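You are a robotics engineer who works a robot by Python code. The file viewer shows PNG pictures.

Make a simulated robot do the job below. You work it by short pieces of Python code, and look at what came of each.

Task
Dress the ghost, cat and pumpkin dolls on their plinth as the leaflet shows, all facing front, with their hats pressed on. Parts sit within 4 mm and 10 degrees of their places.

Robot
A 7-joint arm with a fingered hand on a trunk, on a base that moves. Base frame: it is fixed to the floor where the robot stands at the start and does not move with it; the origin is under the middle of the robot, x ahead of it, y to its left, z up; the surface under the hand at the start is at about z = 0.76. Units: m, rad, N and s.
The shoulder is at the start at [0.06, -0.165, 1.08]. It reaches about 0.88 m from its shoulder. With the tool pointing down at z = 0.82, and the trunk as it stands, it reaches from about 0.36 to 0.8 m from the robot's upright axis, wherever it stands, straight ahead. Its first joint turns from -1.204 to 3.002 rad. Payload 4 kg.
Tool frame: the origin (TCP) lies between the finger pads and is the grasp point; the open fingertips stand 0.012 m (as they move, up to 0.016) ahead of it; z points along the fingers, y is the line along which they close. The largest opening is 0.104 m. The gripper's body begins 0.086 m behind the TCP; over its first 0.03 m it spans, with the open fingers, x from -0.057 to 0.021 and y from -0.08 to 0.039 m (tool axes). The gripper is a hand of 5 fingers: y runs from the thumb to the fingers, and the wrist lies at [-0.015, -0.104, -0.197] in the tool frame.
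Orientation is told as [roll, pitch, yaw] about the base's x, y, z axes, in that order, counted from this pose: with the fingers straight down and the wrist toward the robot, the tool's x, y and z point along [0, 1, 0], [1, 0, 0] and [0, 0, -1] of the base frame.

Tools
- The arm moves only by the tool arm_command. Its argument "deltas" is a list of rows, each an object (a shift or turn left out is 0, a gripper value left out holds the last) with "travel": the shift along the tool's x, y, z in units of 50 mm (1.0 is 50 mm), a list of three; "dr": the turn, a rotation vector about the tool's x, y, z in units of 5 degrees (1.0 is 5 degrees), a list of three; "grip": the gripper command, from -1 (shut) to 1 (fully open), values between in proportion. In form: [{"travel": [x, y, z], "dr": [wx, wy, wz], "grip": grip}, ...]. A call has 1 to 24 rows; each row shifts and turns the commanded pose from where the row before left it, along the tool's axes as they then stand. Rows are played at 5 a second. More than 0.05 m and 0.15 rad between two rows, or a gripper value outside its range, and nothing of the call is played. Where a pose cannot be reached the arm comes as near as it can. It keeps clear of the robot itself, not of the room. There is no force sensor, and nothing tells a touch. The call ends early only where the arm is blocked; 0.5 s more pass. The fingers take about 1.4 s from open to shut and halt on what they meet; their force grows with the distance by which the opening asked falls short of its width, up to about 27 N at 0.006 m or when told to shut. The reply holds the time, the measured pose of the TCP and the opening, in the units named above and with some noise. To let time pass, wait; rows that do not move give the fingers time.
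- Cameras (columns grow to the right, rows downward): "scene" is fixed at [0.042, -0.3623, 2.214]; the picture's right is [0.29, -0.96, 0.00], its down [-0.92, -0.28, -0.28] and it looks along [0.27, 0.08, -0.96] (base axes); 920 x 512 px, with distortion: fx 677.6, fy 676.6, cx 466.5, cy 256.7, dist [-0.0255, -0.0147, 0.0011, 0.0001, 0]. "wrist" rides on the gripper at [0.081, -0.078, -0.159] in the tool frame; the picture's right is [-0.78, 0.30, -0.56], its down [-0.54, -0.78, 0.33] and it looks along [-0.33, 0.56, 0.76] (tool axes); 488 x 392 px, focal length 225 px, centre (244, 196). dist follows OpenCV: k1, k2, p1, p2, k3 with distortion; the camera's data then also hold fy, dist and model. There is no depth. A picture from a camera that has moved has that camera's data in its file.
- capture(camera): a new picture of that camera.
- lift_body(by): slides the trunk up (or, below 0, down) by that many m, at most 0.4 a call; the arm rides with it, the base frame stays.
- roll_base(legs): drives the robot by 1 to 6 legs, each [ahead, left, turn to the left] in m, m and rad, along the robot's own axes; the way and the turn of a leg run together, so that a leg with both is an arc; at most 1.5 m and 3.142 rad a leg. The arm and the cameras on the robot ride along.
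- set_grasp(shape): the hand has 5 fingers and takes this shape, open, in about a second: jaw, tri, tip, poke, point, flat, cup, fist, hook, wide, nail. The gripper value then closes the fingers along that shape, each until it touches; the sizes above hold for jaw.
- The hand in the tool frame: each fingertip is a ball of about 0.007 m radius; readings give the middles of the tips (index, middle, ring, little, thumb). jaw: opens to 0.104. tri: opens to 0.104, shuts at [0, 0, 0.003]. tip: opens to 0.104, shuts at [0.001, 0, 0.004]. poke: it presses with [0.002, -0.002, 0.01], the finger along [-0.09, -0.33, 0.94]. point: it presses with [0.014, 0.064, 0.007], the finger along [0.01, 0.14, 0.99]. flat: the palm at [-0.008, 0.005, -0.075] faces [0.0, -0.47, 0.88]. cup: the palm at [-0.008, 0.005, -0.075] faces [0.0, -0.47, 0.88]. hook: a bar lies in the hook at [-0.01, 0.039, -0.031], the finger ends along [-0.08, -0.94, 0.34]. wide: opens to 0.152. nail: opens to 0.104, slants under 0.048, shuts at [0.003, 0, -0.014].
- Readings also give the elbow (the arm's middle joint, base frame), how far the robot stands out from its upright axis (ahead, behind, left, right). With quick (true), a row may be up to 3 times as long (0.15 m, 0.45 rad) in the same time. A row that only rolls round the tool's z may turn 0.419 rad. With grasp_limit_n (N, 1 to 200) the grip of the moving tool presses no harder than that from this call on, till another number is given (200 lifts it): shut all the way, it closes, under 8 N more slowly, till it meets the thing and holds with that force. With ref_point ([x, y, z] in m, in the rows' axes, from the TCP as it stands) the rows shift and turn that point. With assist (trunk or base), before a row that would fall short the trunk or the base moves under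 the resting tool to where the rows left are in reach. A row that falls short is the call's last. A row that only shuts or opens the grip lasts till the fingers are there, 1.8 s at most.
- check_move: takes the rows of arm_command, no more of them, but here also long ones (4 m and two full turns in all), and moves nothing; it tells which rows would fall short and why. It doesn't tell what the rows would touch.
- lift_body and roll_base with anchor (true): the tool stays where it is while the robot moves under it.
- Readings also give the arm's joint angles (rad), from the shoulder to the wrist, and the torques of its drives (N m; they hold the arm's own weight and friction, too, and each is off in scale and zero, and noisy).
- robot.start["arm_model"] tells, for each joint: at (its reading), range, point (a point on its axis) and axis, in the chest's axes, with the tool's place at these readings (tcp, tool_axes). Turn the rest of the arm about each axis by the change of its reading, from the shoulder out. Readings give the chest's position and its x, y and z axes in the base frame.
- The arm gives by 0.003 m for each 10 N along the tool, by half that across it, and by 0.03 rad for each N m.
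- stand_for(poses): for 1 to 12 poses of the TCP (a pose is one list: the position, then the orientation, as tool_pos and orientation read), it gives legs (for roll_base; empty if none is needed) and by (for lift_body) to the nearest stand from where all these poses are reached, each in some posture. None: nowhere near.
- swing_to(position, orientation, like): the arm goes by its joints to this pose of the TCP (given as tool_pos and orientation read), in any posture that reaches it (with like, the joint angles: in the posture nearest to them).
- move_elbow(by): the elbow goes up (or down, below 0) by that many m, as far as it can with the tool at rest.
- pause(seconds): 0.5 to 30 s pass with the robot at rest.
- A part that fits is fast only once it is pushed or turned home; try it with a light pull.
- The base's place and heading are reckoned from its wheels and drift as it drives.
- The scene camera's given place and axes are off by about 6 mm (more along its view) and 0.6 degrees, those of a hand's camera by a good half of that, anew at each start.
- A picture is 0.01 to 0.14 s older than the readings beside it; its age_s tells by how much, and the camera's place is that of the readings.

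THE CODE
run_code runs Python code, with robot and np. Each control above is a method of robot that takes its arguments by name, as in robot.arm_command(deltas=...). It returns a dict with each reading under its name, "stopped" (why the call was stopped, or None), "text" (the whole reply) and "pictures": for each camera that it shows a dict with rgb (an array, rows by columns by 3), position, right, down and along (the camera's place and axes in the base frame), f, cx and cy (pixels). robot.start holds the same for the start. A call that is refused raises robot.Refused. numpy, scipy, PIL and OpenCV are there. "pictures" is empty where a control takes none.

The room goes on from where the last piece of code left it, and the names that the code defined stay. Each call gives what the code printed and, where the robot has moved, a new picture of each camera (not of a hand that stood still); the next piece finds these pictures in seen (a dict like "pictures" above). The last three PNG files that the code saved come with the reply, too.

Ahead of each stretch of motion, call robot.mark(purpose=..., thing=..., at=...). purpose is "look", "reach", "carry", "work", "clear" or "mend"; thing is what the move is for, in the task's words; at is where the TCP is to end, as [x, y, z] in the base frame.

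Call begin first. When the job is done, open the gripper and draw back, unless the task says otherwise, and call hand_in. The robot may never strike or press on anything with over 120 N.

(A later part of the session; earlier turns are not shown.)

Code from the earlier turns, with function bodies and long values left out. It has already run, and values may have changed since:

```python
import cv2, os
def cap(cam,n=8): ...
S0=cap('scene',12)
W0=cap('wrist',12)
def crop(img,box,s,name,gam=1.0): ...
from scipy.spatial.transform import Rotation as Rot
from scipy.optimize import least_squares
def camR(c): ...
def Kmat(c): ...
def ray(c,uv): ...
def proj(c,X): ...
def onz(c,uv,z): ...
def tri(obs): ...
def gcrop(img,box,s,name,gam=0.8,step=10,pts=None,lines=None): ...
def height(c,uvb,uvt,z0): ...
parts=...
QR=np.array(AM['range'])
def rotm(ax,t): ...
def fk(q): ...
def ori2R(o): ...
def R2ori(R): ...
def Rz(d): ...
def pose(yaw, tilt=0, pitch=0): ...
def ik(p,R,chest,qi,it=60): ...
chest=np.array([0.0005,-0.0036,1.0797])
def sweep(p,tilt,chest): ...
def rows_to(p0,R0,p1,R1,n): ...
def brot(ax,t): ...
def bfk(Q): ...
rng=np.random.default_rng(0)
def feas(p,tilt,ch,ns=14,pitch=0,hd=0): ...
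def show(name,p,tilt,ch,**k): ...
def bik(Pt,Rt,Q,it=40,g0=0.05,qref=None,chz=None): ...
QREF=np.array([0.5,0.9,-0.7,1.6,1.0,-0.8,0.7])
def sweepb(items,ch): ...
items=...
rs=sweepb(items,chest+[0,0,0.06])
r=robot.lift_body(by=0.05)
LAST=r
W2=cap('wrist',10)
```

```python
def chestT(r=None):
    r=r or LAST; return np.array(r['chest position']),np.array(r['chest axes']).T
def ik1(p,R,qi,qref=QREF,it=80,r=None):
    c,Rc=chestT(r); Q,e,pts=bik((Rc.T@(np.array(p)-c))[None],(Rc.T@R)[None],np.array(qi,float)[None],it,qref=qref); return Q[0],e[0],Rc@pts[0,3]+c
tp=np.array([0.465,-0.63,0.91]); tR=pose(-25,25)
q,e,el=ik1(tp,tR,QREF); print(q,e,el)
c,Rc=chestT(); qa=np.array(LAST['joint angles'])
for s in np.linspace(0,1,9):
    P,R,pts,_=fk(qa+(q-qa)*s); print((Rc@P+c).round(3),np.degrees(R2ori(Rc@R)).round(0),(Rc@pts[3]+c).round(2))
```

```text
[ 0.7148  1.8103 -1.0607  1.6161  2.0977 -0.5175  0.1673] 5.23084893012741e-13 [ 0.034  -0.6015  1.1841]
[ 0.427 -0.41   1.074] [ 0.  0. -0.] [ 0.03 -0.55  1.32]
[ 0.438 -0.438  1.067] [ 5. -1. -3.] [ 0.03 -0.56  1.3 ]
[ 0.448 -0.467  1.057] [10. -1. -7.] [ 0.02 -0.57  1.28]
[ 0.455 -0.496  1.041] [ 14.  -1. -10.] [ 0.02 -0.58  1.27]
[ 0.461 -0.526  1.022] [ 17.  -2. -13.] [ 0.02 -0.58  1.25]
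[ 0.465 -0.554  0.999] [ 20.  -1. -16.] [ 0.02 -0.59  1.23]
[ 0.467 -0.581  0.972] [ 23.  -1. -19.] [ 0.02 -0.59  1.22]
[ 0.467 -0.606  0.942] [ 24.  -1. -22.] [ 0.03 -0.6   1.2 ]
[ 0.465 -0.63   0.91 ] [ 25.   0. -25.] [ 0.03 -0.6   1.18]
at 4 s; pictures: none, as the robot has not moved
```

```python
def ik_elbow(p,R,qi,ez,r=None,it=100):
    c,Rc=chestT(r); q=np.array(qi,float); Pt=Rc.T@(np.array(p)-c); Rt=Rc.T@R
    def f(q):
        P,Rr,pts,_=fk(q); return np.r_[Pt-P,0.3*Rot.from_matrix(Rt@Rr.T).as_rotvec(),0.1*((Rc@pts[3]+c)[2]-ez)]
    s=least_squares(f,np.clip(q,QR[:,0]+.06,QR[:,1]-.06),bounds=(QR[:,0]+.05,QR[:,1]-.05)); return s.x,np.linalg.norm(s.fun[:6]),Rc@fk(s.x)[2][3]+c
q,e,el=ik_elbow(tp,tR,[0.1,1.2,0,1.6,1.5,-1,0.2],1.05); print(q,e,el)
for s in np.linspace(0,1,6):
    P,R,pts,_=fk(qa+(q-qa)*s); print((Rc@P+c).round(3),np.degrees(R2ori(Rc@R)).round(0),(Rc@pts[3]+c).round(2))
if e<1e-3:
    robot.mark(purpose='reach',thing='orange legs',at=[0.476,-0.656,0.805])
    r=robot.swing_to(position=tp.tolist(),orientation=R2ori(tR).tolist(),like=q.tolist()); print(r['text']); LAST=r
    W3=cap('wrist',10); S3=cap('scene',4)
    gcrop(W3['rgbf'],(0,0,340,392),3.3,'a.png',step=20)
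```

```text
[-0.6889  1.2539  0.8229  1.616   1.5538 -0.9552  0.3356] 2.7704528158126685e-10 [ 0.0203 -0.5947  1.05  ]
[ 0.427 -0.41   1.074] [ 0.  0. -0.] [ 0.03 -0.55  1.32]
[ 0.473 -0.402  1.065] [ 5. -2.  4.] [ 0.07 -0.58  1.27]
[ 0.507 -0.417  1.048] [11. -4.  3.] [ 0.1  -0.6   1.21]
[ 0.526 -0.462  1.017] [18. -5. -3.] [ 0.09 -0.61  1.15]
[ 0.516 -0.536  0.97 ] [ 23.  -4. -13.] [ 0.07 -0.61  1.09]
[ 0.465 -0.63   0.91 ] [ 25.   0. -25.] [ 0.02 -0.59  1.05]
clock: 6.9
tool_pos: [0.4651, -0.6303, 0.9097]
orientation: [0.44, 0.001, -0.438]
width: 0.0982
shape: tip
fingertips: [[0.0003, 0.0578, 0.0025], [-0.0094, -0.0043, -0.0475], [-0.0247, -0.0072, -0.0555], [-0.0372, -0.0075, -0.0609], [0.0002, -0.06, 0.0012]]
joint angles: [-0.614, 1.223, 0.791, 1.63, 1.511, -0.995, 0.346]
joint torques: [5.65, 9.67, 8.16, 3.48, 0.29, 1.14, 0.02]
elbow: [0.0204, -0.5918, 1.0397]
trunk travel left (down, up): [-0.625, 0.285]
robot x, y, heading: [0.0057, -0.0994, -0.003]
stands out: [0.521, 0.24, 0.24, 0.622]
chest position: [0.0095, -0.1053, 1.1309]
chest axes: [[1.0, -0.002, -0.0008], [0.002, 1.0, 0.0044], [0.0008, -0.0044, 1.0]]
at 7 s; pictures: scene, wrist, a.png
```

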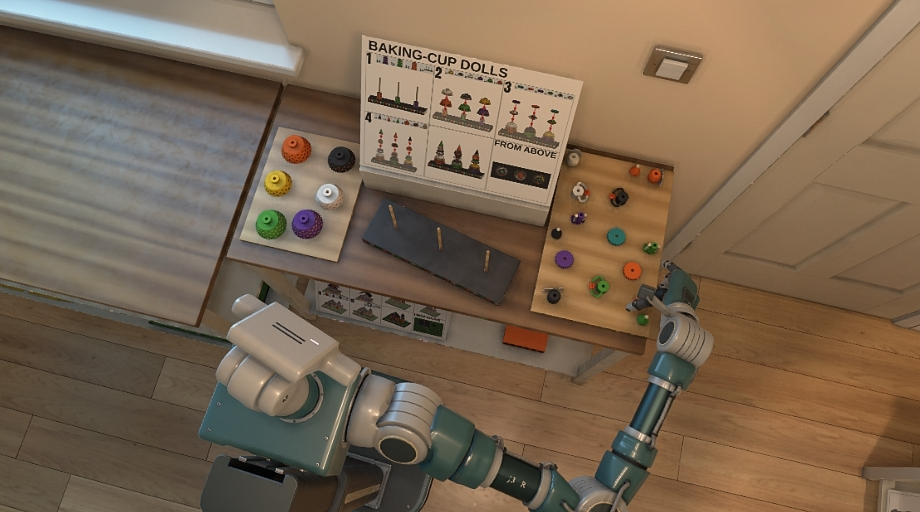

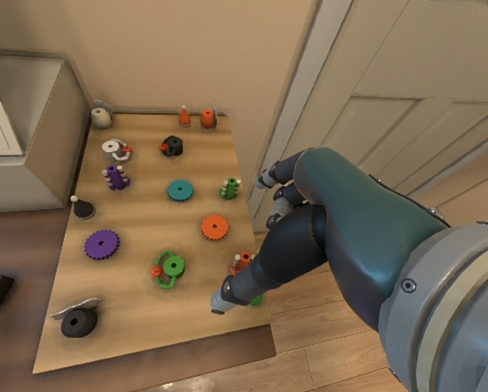

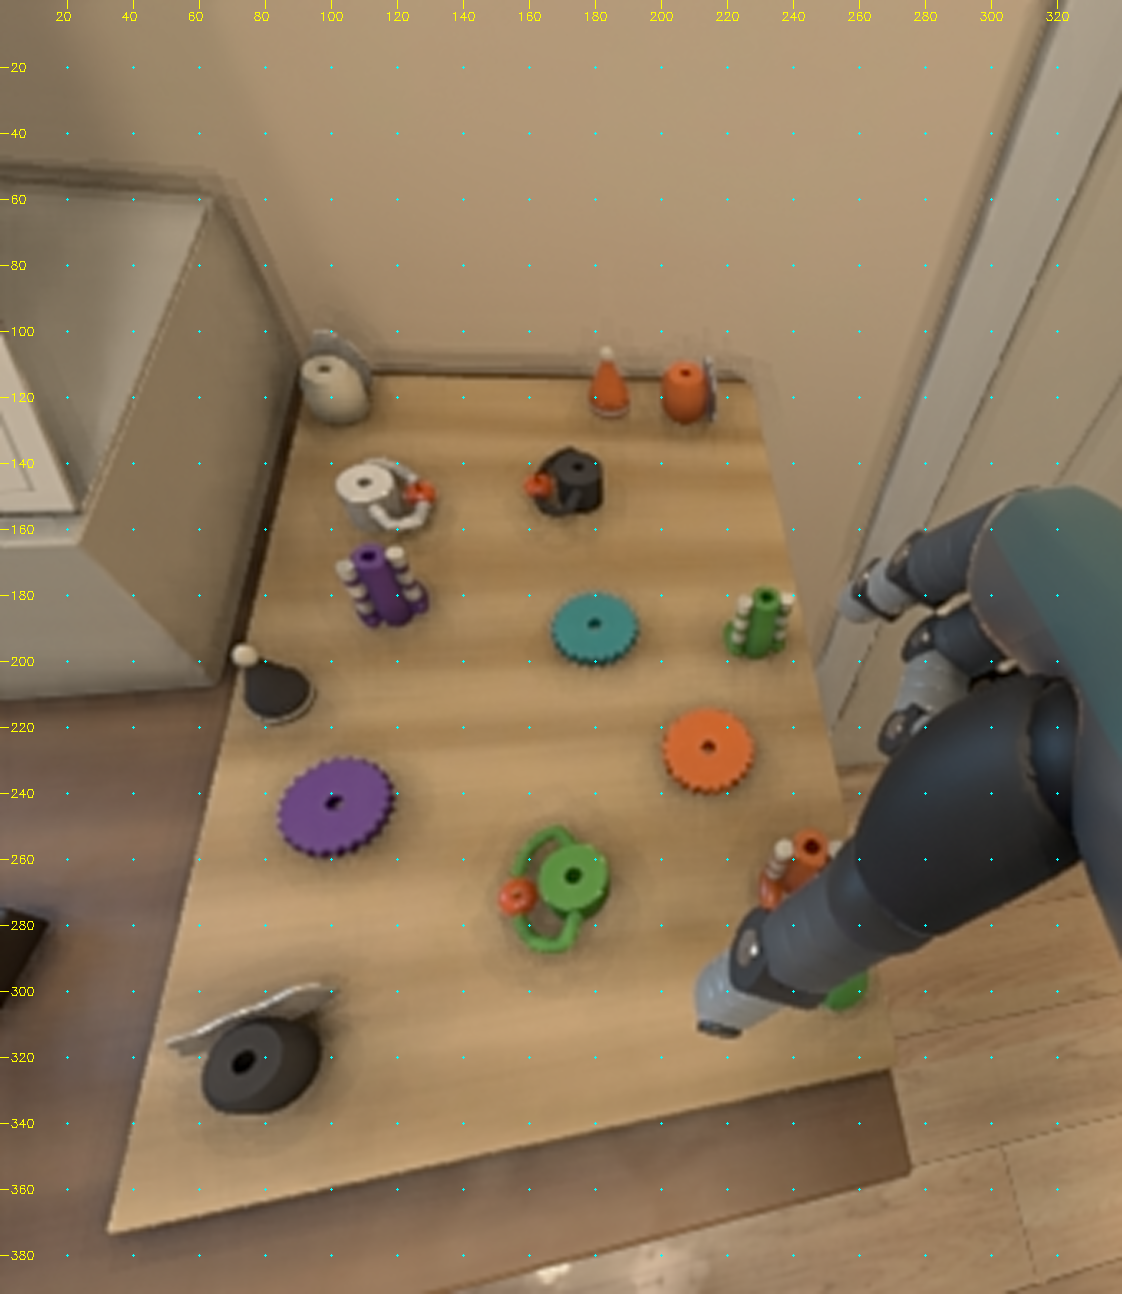

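```python
W3=cap('wrist',12); S3=cap('scene',8)
print(np.std([p['position'] for p in W3['all']],0),W3['position'])
print([round(float(np.abs(p['rgb']-W2['rgbf']).mean()),1) for p in W2['all']])
gcrop(W3['rgbf'],(60,90,250,225),7,'a.png')
gcrop(W3['rgbf'],(40,205,280,345),5.5,'b.png')
gcrop(W2['rgbf'],(140,140,290,325),6.5,'c.png')
```

```text
[0. 0. 0.] [ 0.3959 -0.5907  1.0868]
[4.9, 2.4, 0.8, 4.3, 0.6, 9.3, 5.4, 4.7, 3.2, 1.0]
at 7 s; pictures: a.png, b.png, c.png
```

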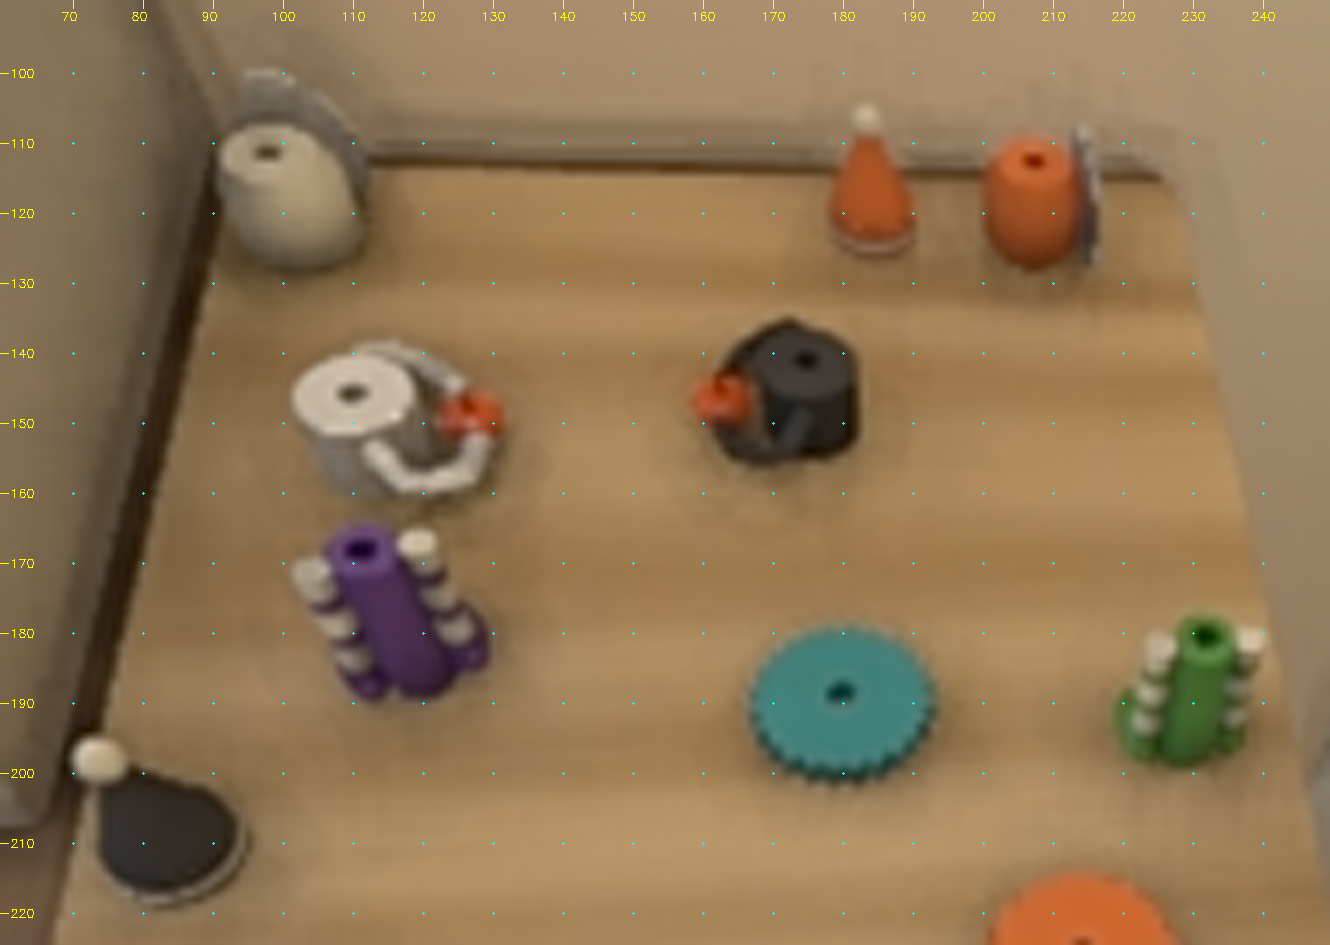

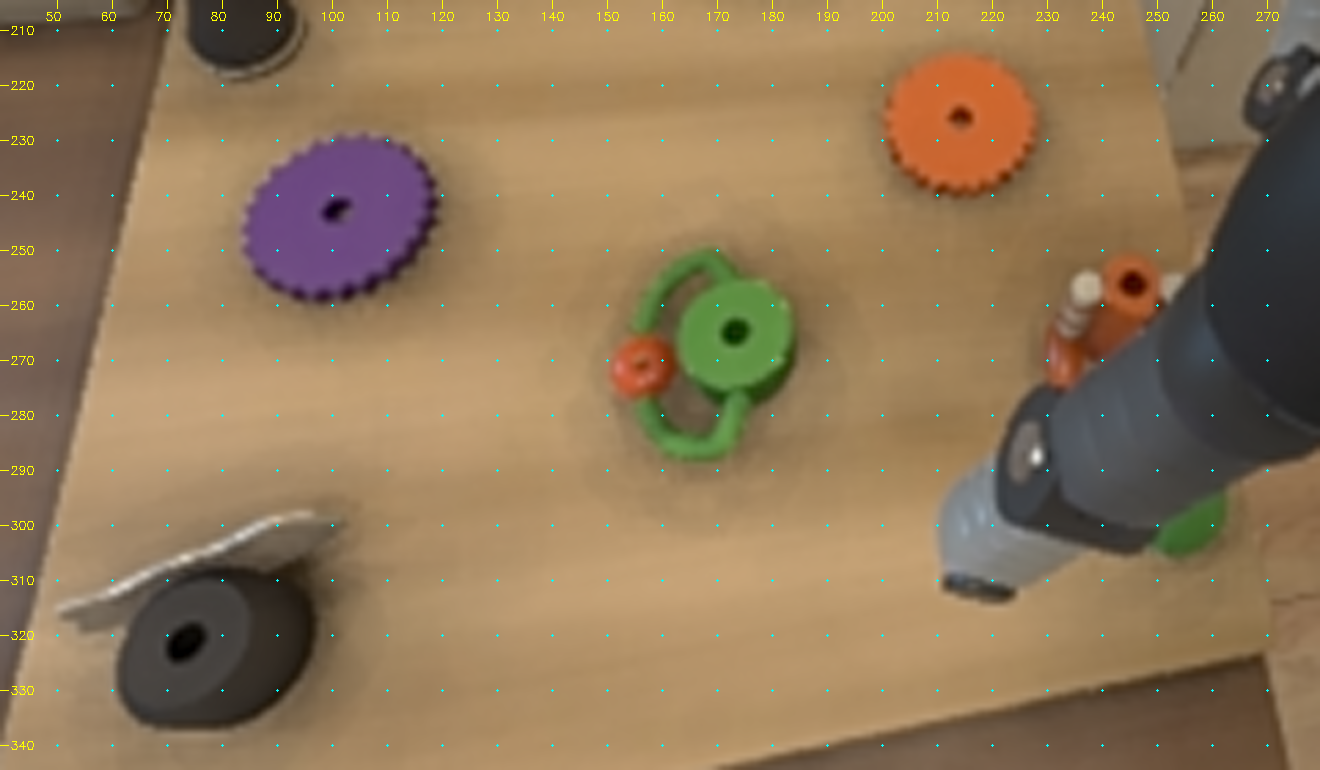

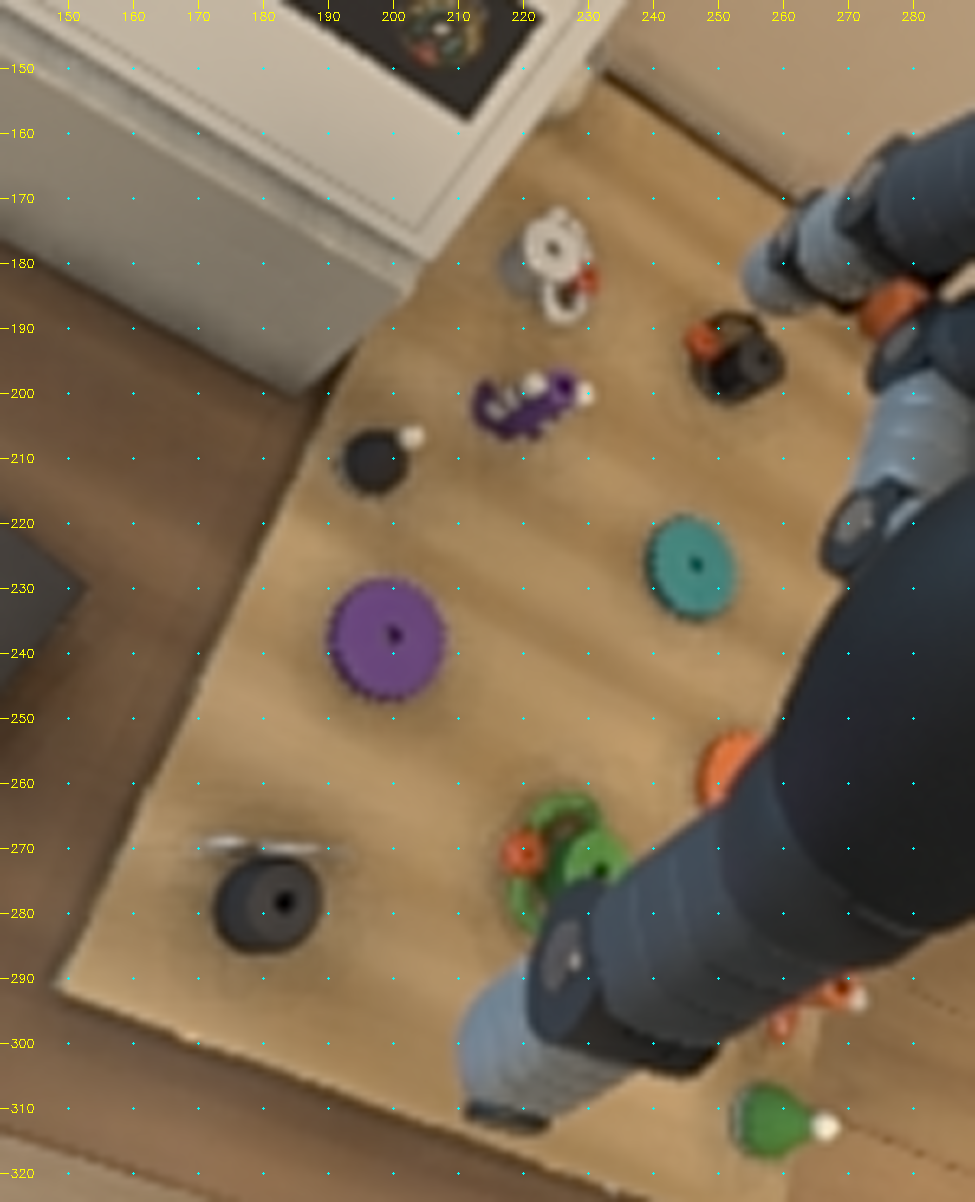

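```python
def refine(c,uv,r,dark=True,ch=None,it=6):
    img=c['rgbf']; g=img.mean(2) if ch is None else img[...,ch]
    u,v=uv; s=6; R=int(np.ceil(r))+3
    for k in range(it):
        xs=np.arange(-R*s,R*s+1)/s; X,Y=np.meshgrid(xs,xs)
        p=cv2.remap(g.astype(np.float32),(X+u).astype(np.float32),(Y+v).astype(np.float32),cv2.INTER_CUBIC)
        if not dark: p=-p
        d=np.hypot(X,Y); m=d<r
        lo=p[m].min(); hi=np.percentile(p[(d>r*0.85)&(d<r*1.1)],30)
        w=np.clip((lo+0.65*(hi-lo))-p,0,None)*m
        if w.sum()<=0: break
        u+=(w*X).sum()/w.sum(); v+=(w*Y).sum()/w.sum()
    return np.array([u,v])
VIEWS={'S':S3,'W0':W0,'W2':W2,'W3':W3}; EPOCH={'W0':0,'W2':1,'W3':1}
OBS=[]
def add(view,name,uv,r=None,dark=True,sig=0.3):
    uv=np.array(uv,float)
    if r:
        u2=refine(VIEWS[view],uv,r,dark)
        if np.linalg.norm(u2-uv)>1.2: print('far',view,name,uv,u2)
        else: uv=u2
    for o in list(OBS):
        if o[0]==view and o[1]==name: OBS[:]=[x for x in OBS if x is not o]
    OBS.append((view,name,uv,sig)); return uv
for n,uv,r in [('head_ghost',(97.8,111.2),3),('head_pump',(207.2,112.5),2.6),('body_w',(109.8,145.7),3.5),('body_k',(174.6,141),3),('legs_p',(111,168),3),('legs_g',(231.7,180.4),2.7),('col_t',(179.7,188.3),3.5),('col_o',(214.2,225.8),3.5),('col_p',(100.5,242.7),4.5),('body_g',(173.2,264.8),4),('legs_o',(245.6,256),3.5),('head_cat',(73.3,321.2),5.5)]: add('W3',n,uv,r,sig=0.5 if 'col' in n else 0.25)
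add('W3','hat_o',(183.3,106),3,False,0.4); add('W3','hat_k',(73.6,197.9),None,sig=0.4); add('W3','trayNL',(32.3,373.2),sig=.6); add('W3','trayNR',(269.8,323.4),sig=.6); add('W3','plBR',(14.3,278.8),sig=.6)
for n,uv,r in [('body_w',(224.5,177.6),2.5),('body_k',(256.7,194.4),2),('legs_p',(226.4,198.9),1.8),('col_t',(246.6,226.4),2.5),('col_p',(200.2,237.3),2.8),('body_g',(231.8,273.3),2.2),('head_cat',(183.2,278.3),3)]: add('W2',n,uv,r,sig=0.5 if 'col' in n else 0.25)
add('W2','hat_k',(202.9,206.6),3,False); add('W2','hat_g',(266.5,312.8),3.2,False); add('W2','trayNL',(147.9,291.5),sig=.6); add('W2','plBR',(152.7,229.6),sig=.6)
add('W2','pegM',(30.6,146.2),sig=.6); add('W2','pegR',(113.5,208.6),sig=.6); add('W2','pegM0',(45.7,190.3),sig=.8); add('W2','pegR0',(104.8,232.5),sig=.8); add('W2','plFR',(109,279.8),sig=.8)
for n,uv,r in [('legs_p',(274,213),1.8),('col_p',(250.9,251.6),2.5),('body_g',(282.9,287.9),2.4),('legs_o',(318.5,304.9),2)]: add('W0',n,uv,r,sig=0.5 if 'col' in n else 0.25)
add('W0','hat_k',(254.1,221.1),3,False); add('W0','hat_g',(317.5,327.1),3,False); add('W0','plBR',(210.3,246.2),sig=.6); add('W0','plFR',(176.8,298.8),sig=.8); add('W0','plBL',(50.5,116.3),sig=.8)
add('W0','pegL',(39.6,101),sig=.6); add('W0','pegM',(129.3,174),sig=.6); add('W0','pegR',(202.8,233.4),sig=.6); add('W0','pegL0',(53,162.3),sig=.8); add('W0','pegM0',(115.8,209),sig=.8); add('W0','pegR0',(169.5,250.3),sig=.8)
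for n in parts:
    if n.startswith('hat'): add('S',n,parts[n][0],2.5,False)
    else: add('S',n,parts[n][0],2.3 if 'legs' in n else 2.8,sig=0.4 if 'col' in n else 0.25)
gcrop(S3['rgbf'],(355,190,535,315),7,'a.png')
```

```text
far S legs_o [645.4 295.7] [647.4506 302.9752]
at 7 s; pictures: a.png
```

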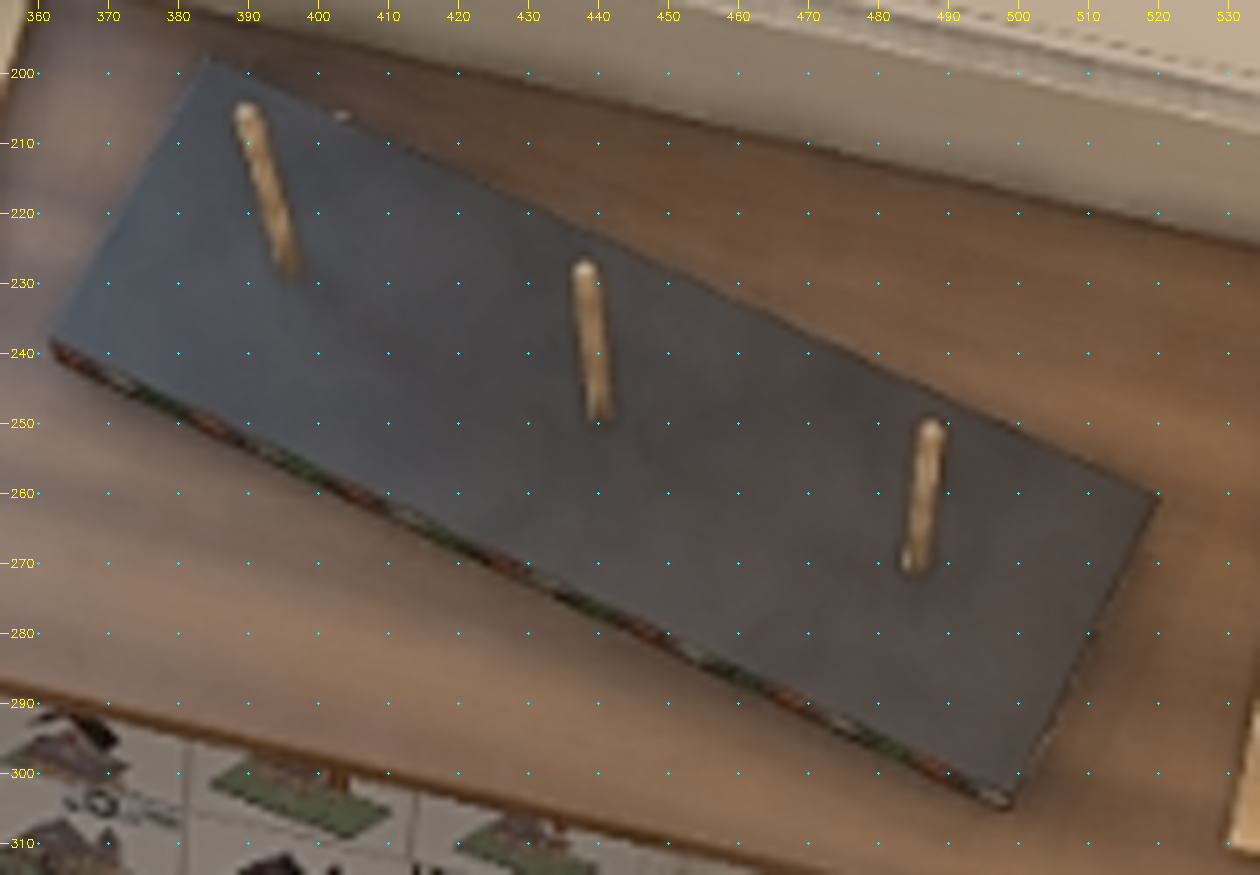

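```python
for n,uv,s in [('pegL',(389.7,205.9),.4),('pegM',(438.1,228.4),.4),('pegR',(487.6,251.2),.4),('pegL0',(395.9,227.8),.7),('pegM0',(440.2,248.7),.7),('pegR0',(485.2,270),.7),('plBL',(384.2,197.6),.6),('plBR',(520.2,260.4),.5),('plFL',(361.5,237.9),.6),('plFR',(499.3,302.9),.8),('trayNL',(530.3,310.6),.6)]:
    add('S',n,uv,sig=s)
VIEWS['S0']=S0
OBS[:]=[o for o in OBS if not(o[0]=='S' and o[1]=='legs_o')]
add('S0','legs_o',(645.4,295.7),2.3,sig=.25)
def adjcam(c,dt,dr,df=0):
    d=dict(c); R=camR(c); R2=R@Rot.from_rotvec(dr).as_matrix()
    d['position']=c['position']+R@dt; d['right'],d['down'],d['along']=R2.T
    d['f']=c['f']*(1+df)
    if 'fy' in c: d['fy']=c['fy']*(1+df)
    return d
def worldshift(c,t,rv,about=None):
    d=dict(c); Rw=Rot.from_rotvec(rv).as_matrix(); o=c['position'] if about is None else np.array(about)
    d['position']=Rw@(c['position']-o)+o+t
    for k in ('right','down','along'): d[k]=Rw@c[k]
    return d
PT={}; CAL={'w':np.zeros(7),'s':np.zeros(6)}; VCOR={}; ECOR={}
GROUPS=[['legs_o','legs_g','legs_p'],['body_w','body_k','body_g'],['col_p','col_o','col_t'],['hat_g','hat_o','hat_k'],['pegL','pegM','pegR'],['pegL0','pegM0','pegR0','plBL','plBR','plFL','plFR'],['trayNL','trayNR'],['sk_o','sk_g','sk_p'],['ov_w','ov_k','ov_y']]
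ZPRI={'sk':.82,'ov':.81}
REFEPOCH=1
TOOLOBS=[]  # (tool point, uv, sig)
def BA(verbose=True):
    names=sorted({o[1] for o in OBS}); wv=sorted({o[0] for o in OBS if o[0][0]=='W'}); eps=sorted({EPOCH[v] for v in wv}-{REFEPOCH})
    for n in names:
        if n not in PT:
            ob=[o for o in OBS if o[1]==n][0]; PT[n]=onz(VIEWS[ob[0]],ob[2],0.8)
    x0=np.r_[CAL['w'],CAL['s'],np.concatenate([VCOR.get(v,np.zeros(6)) for v in wv]),np.concatenate([ECOR.get(e,np.zeros(3)) for e in eps]+[[]]),np.concatenate([PT[n] for n in names])]
    byv={}
    for o in OBS: byv.setdefault(o[0],[]).append(o)
    idx={v:np.array([names.index(o[1]) for o in L]) for v,L in byv.items()}; UV={v:np.array([o[2] for o in L]) for v,L in byv.items()}; SG={v:np.array([o[3] for o in L])[:,None] for v,L in byv.items()}
    def unpack(x):
        w=x[:7]; s=x[7:13]; k=13; vc={v:x[k+6*i:k+6*i+6] for i,v in enumerate(wv)}; k+=6*len(wv)
        ec={e:x[k+3*i:k+3*i+3] for i,e in enumerate(eps)}; k+=3*len(eps)
        return w,s,vc,ec,x[k:].reshape(-1,3)
    def cams(w,s,vc,ec):
        C={}
        for v in byv:
            b={k:VIEWS[v][k] for k in ('position','right','down','along','f','cx','cy','fy','dist') if k in VIEWS[v]}
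            if v[0]=='S': C[v]=adjcam(b,s[:3],s[3:])
            else:
                c=worldshift(adjcam(b,w[:3],w[3:6],w[6]),vc[v][:3],vc[v][3:])
                if EPOCH[v] in ec: e=ec[EPOCH[v]]; c=worldshift(c,[e[0],e[1],0],[0,0,e[2]],about=[0,-.1,0])
                C[v]=c
        return C
    def f(x):
        w,s,vc,ec,X=unpack(x); C=cams(w,s,vc,ec); res=[]
        for v in byv: res.append(((proj(C[v],X[idx[v]])-UV[v])/SG[v]).ravel())
        res+= [w[:3]/0.0025,w[3:6]/0.005,[w[6]/0.0007],s[:3]/0.007,s[3:]/0.01]
        for v in wv: res+=[vc[v][:3]/0.0004,vc[v][3:]/0.0012]
        for e in eps: res.append(ec[e]/[.005,.005,.01])
        D=dict(zip(names,X))
        for g in GROUPS:
            g=[n for n in g if n in D]
            if len(g)>1: z=np.array([D[n][2] for n in g]); res.append((z-z.mean())/0.0003)
        for p in 'LMR':
            if 'peg'+p+'0' in D and 'peg'+p in D: res.append((D['peg'+p][:2]-D['peg'+p+'0'][:2])/0.0003)
        if all('peg'+p in D for p in 'LMR'): res.append((D['pegL']+D['pegR']-2*D['pegM'])[:2]/0.0002)
        res.append([(D[n][2]-ZPRI.get(n[:2],0.8))/0.1 for n in names])
        for P,uv,sg in TOOLOBS: res.append((proj(adjcam(MOUNT,w[:3],w[3:6],w[6]),P)-uv)/sg)
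        return np.concatenate(res)
    sol=least_squares(f,x0,loss='soft_l1',f_scale=2.0,x_scale=0.001)
    w,s,vc,ec,X=unpack(sol.x); CAL['w']=w.copy(); CAL['s']=s.copy(); VCOR.update(vc); ECOR.update(ec)
    cov=np.linalg.inv(sol.jac.T@sol.jac); sd=np.sqrt(np.diag(cov)); sX=unpack(sd)[4]
    for n,x in zip(names,X): PT[n]=x.copy()
    C=cams(w,s,vc,ec)
    print('cost',round(sol.cost,1),'n',len(sol.fun),'wrist',w*1e3,'+-',sd[:7]*1e3,'\nscene',s*1e3,'epochs',ec)
    if verbose:
        for n,x,e in zip(names,X,sX): print('%-11s'%n,x,(e*1e3).round(1),[(o[0],(proj(C[o[0]],x)-o[2]).round(1).tolist()) for o in OBS if o[1]==n and np.linalg.norm((proj(C[o[0]],x)-o[2])/o[3])>1.8])
        for v in wv: print(v,(vc[v]*1e3).round(1))
    return C
Rt=ori2R(LAST['orientation']); pt=np.array(LAST['tool_pos'])
ms=[]
for rd,W in [(robot.start,W0),(LAST,W3)]:
    Rt=ori2R(rd['orientation']); print(Rt.T@(W['position']-np.array(rd['tool_pos'])),(Rt.T@camR(W)).T.ravel())
C=BA()
```

```text
[ 0.0817 -0.0806 -0.158 ] [-0.7743  0.2959 -0.5594 -0.5369 -0.775   0.3332 -0.335   0.5584  0.7589]
[ 0.0813 -0.0796 -0.1574] [-0.7753  0.2965 -0.5576 -0.5356 -0.7765  0.332  -0.3346  0.5561  0.7608]
cost 36.2 n 265 wrist [-2.2577 -0.4995 -0.3016 -0.0476 -3.1676 -0.3946 -0.02  ] +- [1.781  1.9169 2.3581 2.4326 2.4857 3.5556 0.6934] 
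scene [ 8.5221 -5.9502 -6.0829 -0.6925  7.2536  6.5833] epochs {0: array([-0.0024,  0.0019,  0.0014])}
body_g      [ 0.4798 -0.5597  0.7871] [2.5 1.7 2.2] []
body_k      [ 0.6976 -0.5552  0.7871] [3.3 2.1 2.2] []
body_w      [ 0.6823 -0.4539  0.787 ] [3.3 2.  2.2] []
col_o       [ 0.538  -0.6159  0.773 ] [2.8 1.9 2.5] []
col_p       [ 0.5212 -0.4646  0.7731] [2.8 1.7 2.4] []
col_t       [ 0.6065 -0.5644  0.773 ] [3.  2.  2.5] []
hat_g       [ 0.4358 -0.6625  0.8025] [2.5 1.9 2.2] []
hat_k       [ 0.5734 -0.433   0.8024] [2.9 1.7 2.2] []
hat_o       [ 0.7742 -0.5697  0.8025] [3.6 2.4 2.2] []
head_cat    [ 0.4279 -0.4626  0.794 ] [2.5 1.5 2.2] []
head_ghost  [ 0.7587 -0.4239  0.7922] [3.6 2.2 2.4] []
head_pump   [ 0.7725 -0.6151  0.7924] [3.6 2.5 2.6] []
legs_g      [ 0.5957 -0.6441  0.8093] [2.9 2.  2.2] []
legs_o      [ 0.4775 -0.6498  0.8093] [2.5 1.8 2.2] []
legs_p      [ 0.6183 -0.4724  0.8092] [3.  1.8 2.2] []
ov_k        [0.6038 0.091  0.81  ] [23.  19.  57.7] []
ov_w        [0.5089 0.0853 0.81  ] [19.2 18.8 57.7] []
ov_y        [0.5059 0.211  0.81  ] [19.1 23.9 57.7] []
pegL        [ 0.4825 -0.0818  0.9131] [3.2 2.1 2.6] []
pegL0       [ 0.4825 -0.0818  0.7667] [3.3 2.1 2.8] []
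pegM        [ 0.464  -0.1929  0.9131] [2.9 1.7 2.6] []
pegM0       [ 0.4641 -0.1929  0.7667] [2.9 1.7 2.8] []
pegR        [ 0.4455 -0.304   0.9132] [2.7 1.6 2.6] []
pegR0       [ 0.4455 -0.304   0.7667] [2.7 1.6 2.8] []
plBL        [ 0.5472 -0.031   0.7667] [3.8 2.4 2.8] []
plBR        [ 0.4885 -0.374   0.7665] [2.9 1.7 2.7] [('W3', [-1.7, -3.3]), ('W2', [0.7, 1.1]), ('S', [0.9, 0.9])]
plFL        [ 0.4389 -0.0142  0.7667] [3.6 2.6 2.8] []
plFR        [ 0.381  -0.3542  0.7667] [2.7 1.7 2.8] []
sk_g        [0.4077 0.1892 0.82  ] [15.3 23.2 57.7] []
sk_o        [0.5971 0.1996 0.82  ] [23.  23.6 57.7] []
sk_p        [0.4319 0.1114 0.82  ] [16.2 20.  57.7] []
trayNL      [ 0.3878 -0.4221  0.7623] [2.5 1.6 2.6] []
trayNR      [ 0.4011 -0.6802  0.7623] [2.4 2.  2.6] []
W0 [-0.   0.  -0.1 -0.6  0.1 -0. ]
W2 [ 0.1  0.  -0.1  0.2 -0.3  0.6]
W3 [-0.1  0.   0.2  0.7  0.2 -0.3]
at 7 s; pictures: none, as the robot has not moved
```

```python
OBS[:]=[o for o in OBS if not(o[0]=='W3' and o[1]=='plBR')]
C=BA(False); print({k:PT[k] for k in ('legs_o','pegL','pegL0','trayNL')})
G=np.array([0.0005,0,0.0035])   # pinch point in the tool frame
CMD={'p':tp.copy(),'R':tR.copy(),'o':np.array([-25.,25,0]),'w':0.104}
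def g_of(w): return float(np.clip(2*w/0.104-1,-1,1))
def tcp_for(X,o): return np.array(X)-pose(*o)@G
def make_rows(poses,ws=None,p=None,R=None):
    p=CMD['p'].copy() if p is None else p; R=CMD['R'].copy() if R is None else R; rows=[]
    for i,(p1,R1) in enumerate(poses):
        row={'travel':(R.T@(p1-p)/0.05).tolist(),'dr':(np.degrees(Rot.from_matrix(R.T@R1).as_rotvec())/5).tolist()}
        if ws is not None and ws[i] is not None: row['grip']=g_of(ws[i])
        rows.append(row); p=p1;R=R1
    return rows
def path(wps,vmax=0.04,wmax=7.8,blend=0.04,nmin=2,ease=True,start=None):
    """wps: list of (tcp, (yaw,tilt,pitch)); rounded corners, eased ends -> list of (p,o)"""
    s0=np.r_[CMD['p'],CMD['o']] if start is None else np.r_[start[0],start[1]]
    K=[s0]+[np.r_[p,(list(o)+[0,0])[:3]] for p,o in wps]
    D=[K[0]]
    for i in range(1,len(K)):
        if i<len(K)-1:
            a,b,c=K[i-1],K[i],K[i+1]
            fa=min(0.5,blend/max(np.linalg.norm((b-a)[:3]),1e-6)); fc=min(0.5,blend/max(np.linalg.norm((c-b)[:3]),1e-6))
            A=b+(a-b)*fa; Cc=b+(c-b)*fc
            D+=list(np.linspace(D[-1],A,20)[1:]); D+=[(1-t)**2*A+2*t*(1-t)*b+t*t*Cc for t in np.linspace(0,1,15)[1:]]
        else: D+=list(np.linspace(D[-1],K[i],20)[1:])
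    D=np.array(D); d=np.diff(D,axis=0)
    cost=np.maximum(np.linalg.norm(d[:,:3],axis=1)/vmax,np.linalg.norm(d[:,3:],axis=1)/wmax)+1e-9
    s=np.r_[0,np.cumsum(cost)]; L=s[-1]
    n=max(nmin,int(np.ceil(L+(1.3 if ease else 0))))
    wts=np.ones(n)
    if ease and n>=3: wts[0]=0.5; wts[-1]=0.35
    if ease and n>=6: wts[-2]=0.8
    while L/wts.sum()>1.06: wts=np.insert(wts,len(wts)//2,1)
    t=np.cumsum(wts)/wts.sum()*L
    out=np.array([np.interp(t,s,D[:,k]) for k in range(6)]).T
    return [(x[:3],x[3:]) for x in out]
def meas(r=None):
    r=r or LAST; return np.array(r['tool_pos']),ori2R(r['orientation'])
def report(r):
    p,R=meas(r)
    print('t',r['clock'],'stopped',r['stopped'],'pos',p,'err mm',((p-CMD['p'])*1e3).round(1),'rot err mrad',(Rot.from_matrix(R@CMD['R'].T).as_rotvec()*1e3).round(0),'w',r['width'],'\n  q',r['joint angles'],'elbow',r['elbow'],'tq',r['joint torques'],'tips',r['fingertips'][0],r['fingertips'][4],'trunk',r['trunk travel left (down, up)'])
def play(pl,w=None,wspan=(0,1),check=True,**kw):
    global LAST
    n=len(pl); ws=[None]*n
    if w is not None:
        ws=[CMD['w']+(w-CMD['w'])*float(np.clip(((i+1)/n-wspan[0])/(wspan[1]-wspan[0]),0,1)) for i in range(n)]
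    for k in range(0,n,24):
        seg=pl[k:k+24]; rows=make_rows([(p,pose(*o)) for p,o in seg],ws[k:k+24])
        if check:
            t=robot.check_move(deltas=rows)['text']
            if not t.startswith('every row'): raise RuntimeError(t)
        r=robot.arm_command(deltas=rows,**kw); LAST=r
        CMD.update(p=seg[-1][0].copy(),o=seg[-1][1].copy(),R=pose(*seg[-1][1]))
        if w is not None: CMD['w']=ws[k:k+24][-1]
        report(r)
        if r['stopped']: print(r['text']); raise RuntimeError('stopped')
    return r
def go(wps,w=None,wspan=(0,1),kw={},**k): return play(path(wps,**k),w,wspan,**kw)
o=(-25,25,0)
robot.mark(purpose='reach',thing='orange legs',at=tcp_for(PT['legs_o']+[0,0,-0.009],o).tolist())
r=go([(tcp_for(PT['legs_o']+[0,0,0.028],o),o)],w=0.040,nmin=5)
print(r['text'])
```

```text
cost 10.2 n 263 wrist [-1.3261  0.5388 -0.278   0.9411 -3.5042  2.1609  0.0429] +- [1.707  1.8926 2.3396 2.4    2.4759 3.6294 0.6935] 
scene [ 7.8591 -1.7068 -0.8001  2.1535  8.8426  8.5979] epochs {0: array([-0.0017,  0.0009,  0.0005])}
{'legs_o': array([ 0.4767, -0.6501,  0.81  ]), 'pegL': array([ 0.4804, -0.0867,  0.9191]), 'pegL0': array([ 0.4804, -0.0867,  0.7789]), 'trayNL': array([ 0.3878, -0.4228,  0.7622])}
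t 8.4 stopped None pos [ 0.4766 -0.6509  0.8415] err mm [0.8 1.  0.5] rot err mrad [ 3. -2.  0.] w 0.045 
  q [-0.55, 1.269, 0.529, 1.47, 1.634, -0.794, 0.194] elbow [0.0363, -0.5951, 1.0396] tq [6.24, 10.31, 8.33, 3.36, 0.29, 1.23, 0.07] tips [0.0008, 0.0284, 0.0043] [0.0006, -0.031, 0.0037] trunk [-0.625, 0.285]
clock: 8.4
tool_pos: [0.4766, -0.6509, 0.8415]
orientation: [0.44, -0.001, -0.436]
width: 0.045
shape: tip
fingertips: [[0.0008, 0.0284, 0.0043], [-0.0094, -0.0043, -0.0475], [-0.0247, -0.0072, -0.0555], [-0.0357, -0.0082, -0.0619], [0.0006, -0.031, 0.0037]]
joint angles: [-0.55, 1.269, 0.529, 1.47, 1.634, -0.794, 0.194]
joint torques: [6.24, 10.31, 8.33, 3.36, 0.29, 1.23, 0.07]
elbow: [0.0363, -0.5951, 1.0396]
joints allow a turn about the tool's z of: [2.094, -1.396]
trunk travel left (down, up): [-0.625, 0.285]
robot x, y, heading: [0.0057, -0.0994, -0.003]
stands out: [0.514, 0.24, 0.24, 0.645]
chest position: [0.0113, -0.1059, 1.1292]
chest axes: [[1.0, -0.0021, -0.001], [0.0021, 1.0, 0.0045], [0.0009, -0.0045, 1.0]]
at 8 s; pictures: scene, wrist
```

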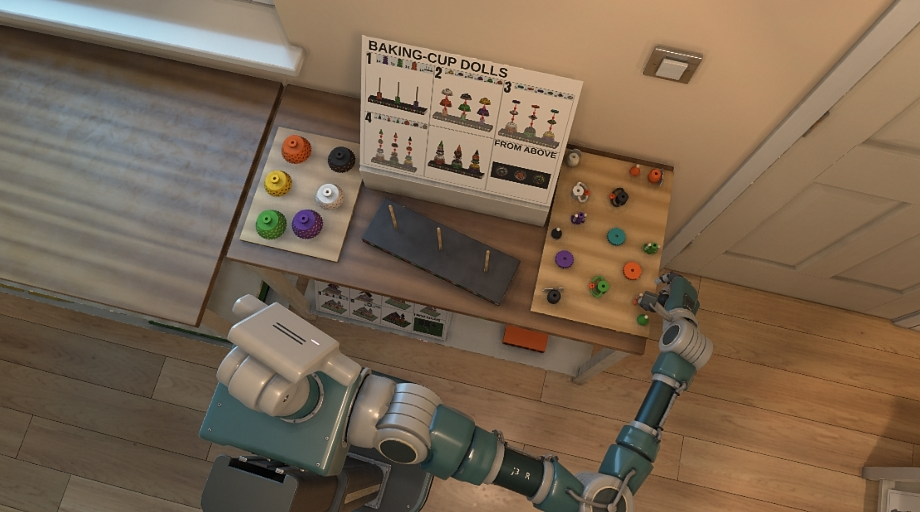

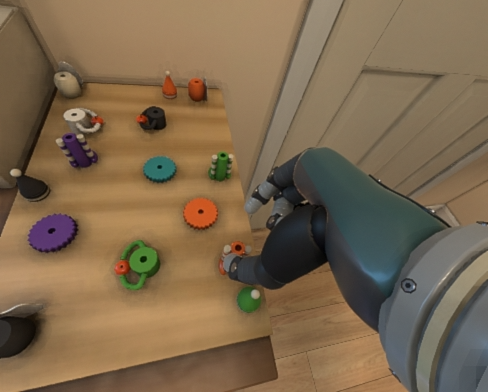

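```python
def wcam(W,name=None):
    w=CAL['w']; c=adjcam(W,w[:3],w[3:6],w[6])
    if name in VCOR: c=worldshift(c,VCOR[name][:3],VCOR[name][3:])
    return c
def scam(S=None): return adjcam(S or S0,CAL['s'][:3],CAL['s'][3:])
def circle3(Xc,r,n=(0,0,1),k=40):
    n=np.array(n,float); n/=np.linalg.norm(n); a=np.cross(n,[1,0,0.01]); a/=np.linalg.norm(a); b=np.cross(n,a); t=np.linspace(0,2*np.pi,k)
    return np.array(Xc)+r*(np.outer(np.cos(t),a)+np.outer(np.sin(t),b))
def ball(c,X,r): return proj(c,circle3(X,r,np.array(X)-c['position']))
HOLE_R={'legs':0.0055,'body':0.007,'col':0.007,'head':0.006,'sk':0.006,'ov':0.006}
def auto(view,names,maxd=2.5):
    c=wcam(VIEWS[view]); out={}
    for n in names:
        uv=proj(c,PT[n]); d=np.linalg.norm(PT[n]-c['position']); k=n.split('_')[0]
        if not(6<uv[0]<482 and 6<uv[1]<386): continue
        depth=(PT[n]-c['position'])@c['along']
        if k=='hat': u2=refine(VIEWS[view],uv,0.0058*225/depth,False)
        else: u2=refine(VIEWS[view],uv,HOLE_R[k]*225/depth*0.85,True)
        if np.linalg.norm(u2-uv)<maxd: add(view,n,u2,sig=0.6 if k in('col','hat') else 0.25); out[n]=(u2-uv).round(1).tolist()
        else: out[n]='skip'
    print(out)
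W4=cap('wrist',12); VIEWS['W4']=W4; EPOCH['W4']=1
auto('W4',['legs_o','legs_g','legs_p','body_w','body_k','body_g','col_p','col_o','col_t','head_ghost','head_pump','hat_o','hat_g'])
C=BA(False); print(PT['legs_o'])
p,R=meas(); print(R.T@(W4['position']-p),(R.T@camR(W4)).T.ravel())
c=wcam(W4,'W4'); tips=[p+R@np.array(LAST['fingertips'][i]) for i in (0,4)]
gcrop(W4['rgbf'],(200,180,300,320),9,'a.png',lines=[ball(c,t,0.007) for t in tips]+[proj(c,circle3(PT['legs_o'],0.0075))])
gcrop(W4['rgbf'],(100,140,240,300),8,'b.png')
gcrop(W4['rgbf'],(0,55,220,210),6,'c.png')
```

```text
{'legs_o': [0.2, 0.2], 'legs_g': [0.3, -0.0], 'legs_p': [0.0, -0.2], 'body_w': [0.0, -0.6], 'body_k': [0.2, -0.4], 'body_g': [0.1, -0.0], 'col_p': [0.3, 0.2], 'col_o': [0.3, 0.2], 'col_t': [0.4, 0.2], 'head_ghost': [-0.0, -0.7], 'head_pump': [0.4, -0.4], 'hat_o': [0.6, -0.9], 'hat_g': [-0.5, 0.7]}
cost 12.7 n 295 wrist [-1.0976  0.5093 -0.3544 -0.3711 -3.4803  2.3416  0.0428] +- [1.6326 1.8112 2.3341 2.1108 2.3697 3.552  0.6914] 
scene [ 7.3643 -1.8854  0.0931  1.9246  9.4353  9.8248] epochs {0: array([-0.0014,  0.0009,  0.0002])}
[ 0.4761 -0.6503  0.8103]
[ 0.0794 -0.0795 -0.1574] [-0.7774  0.295  -0.5556 -0.5333 -0.7775  0.3334 -0.3336  0.5554  0.7617]
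at 8 s; pictures: a.png, b.png, c.png
```

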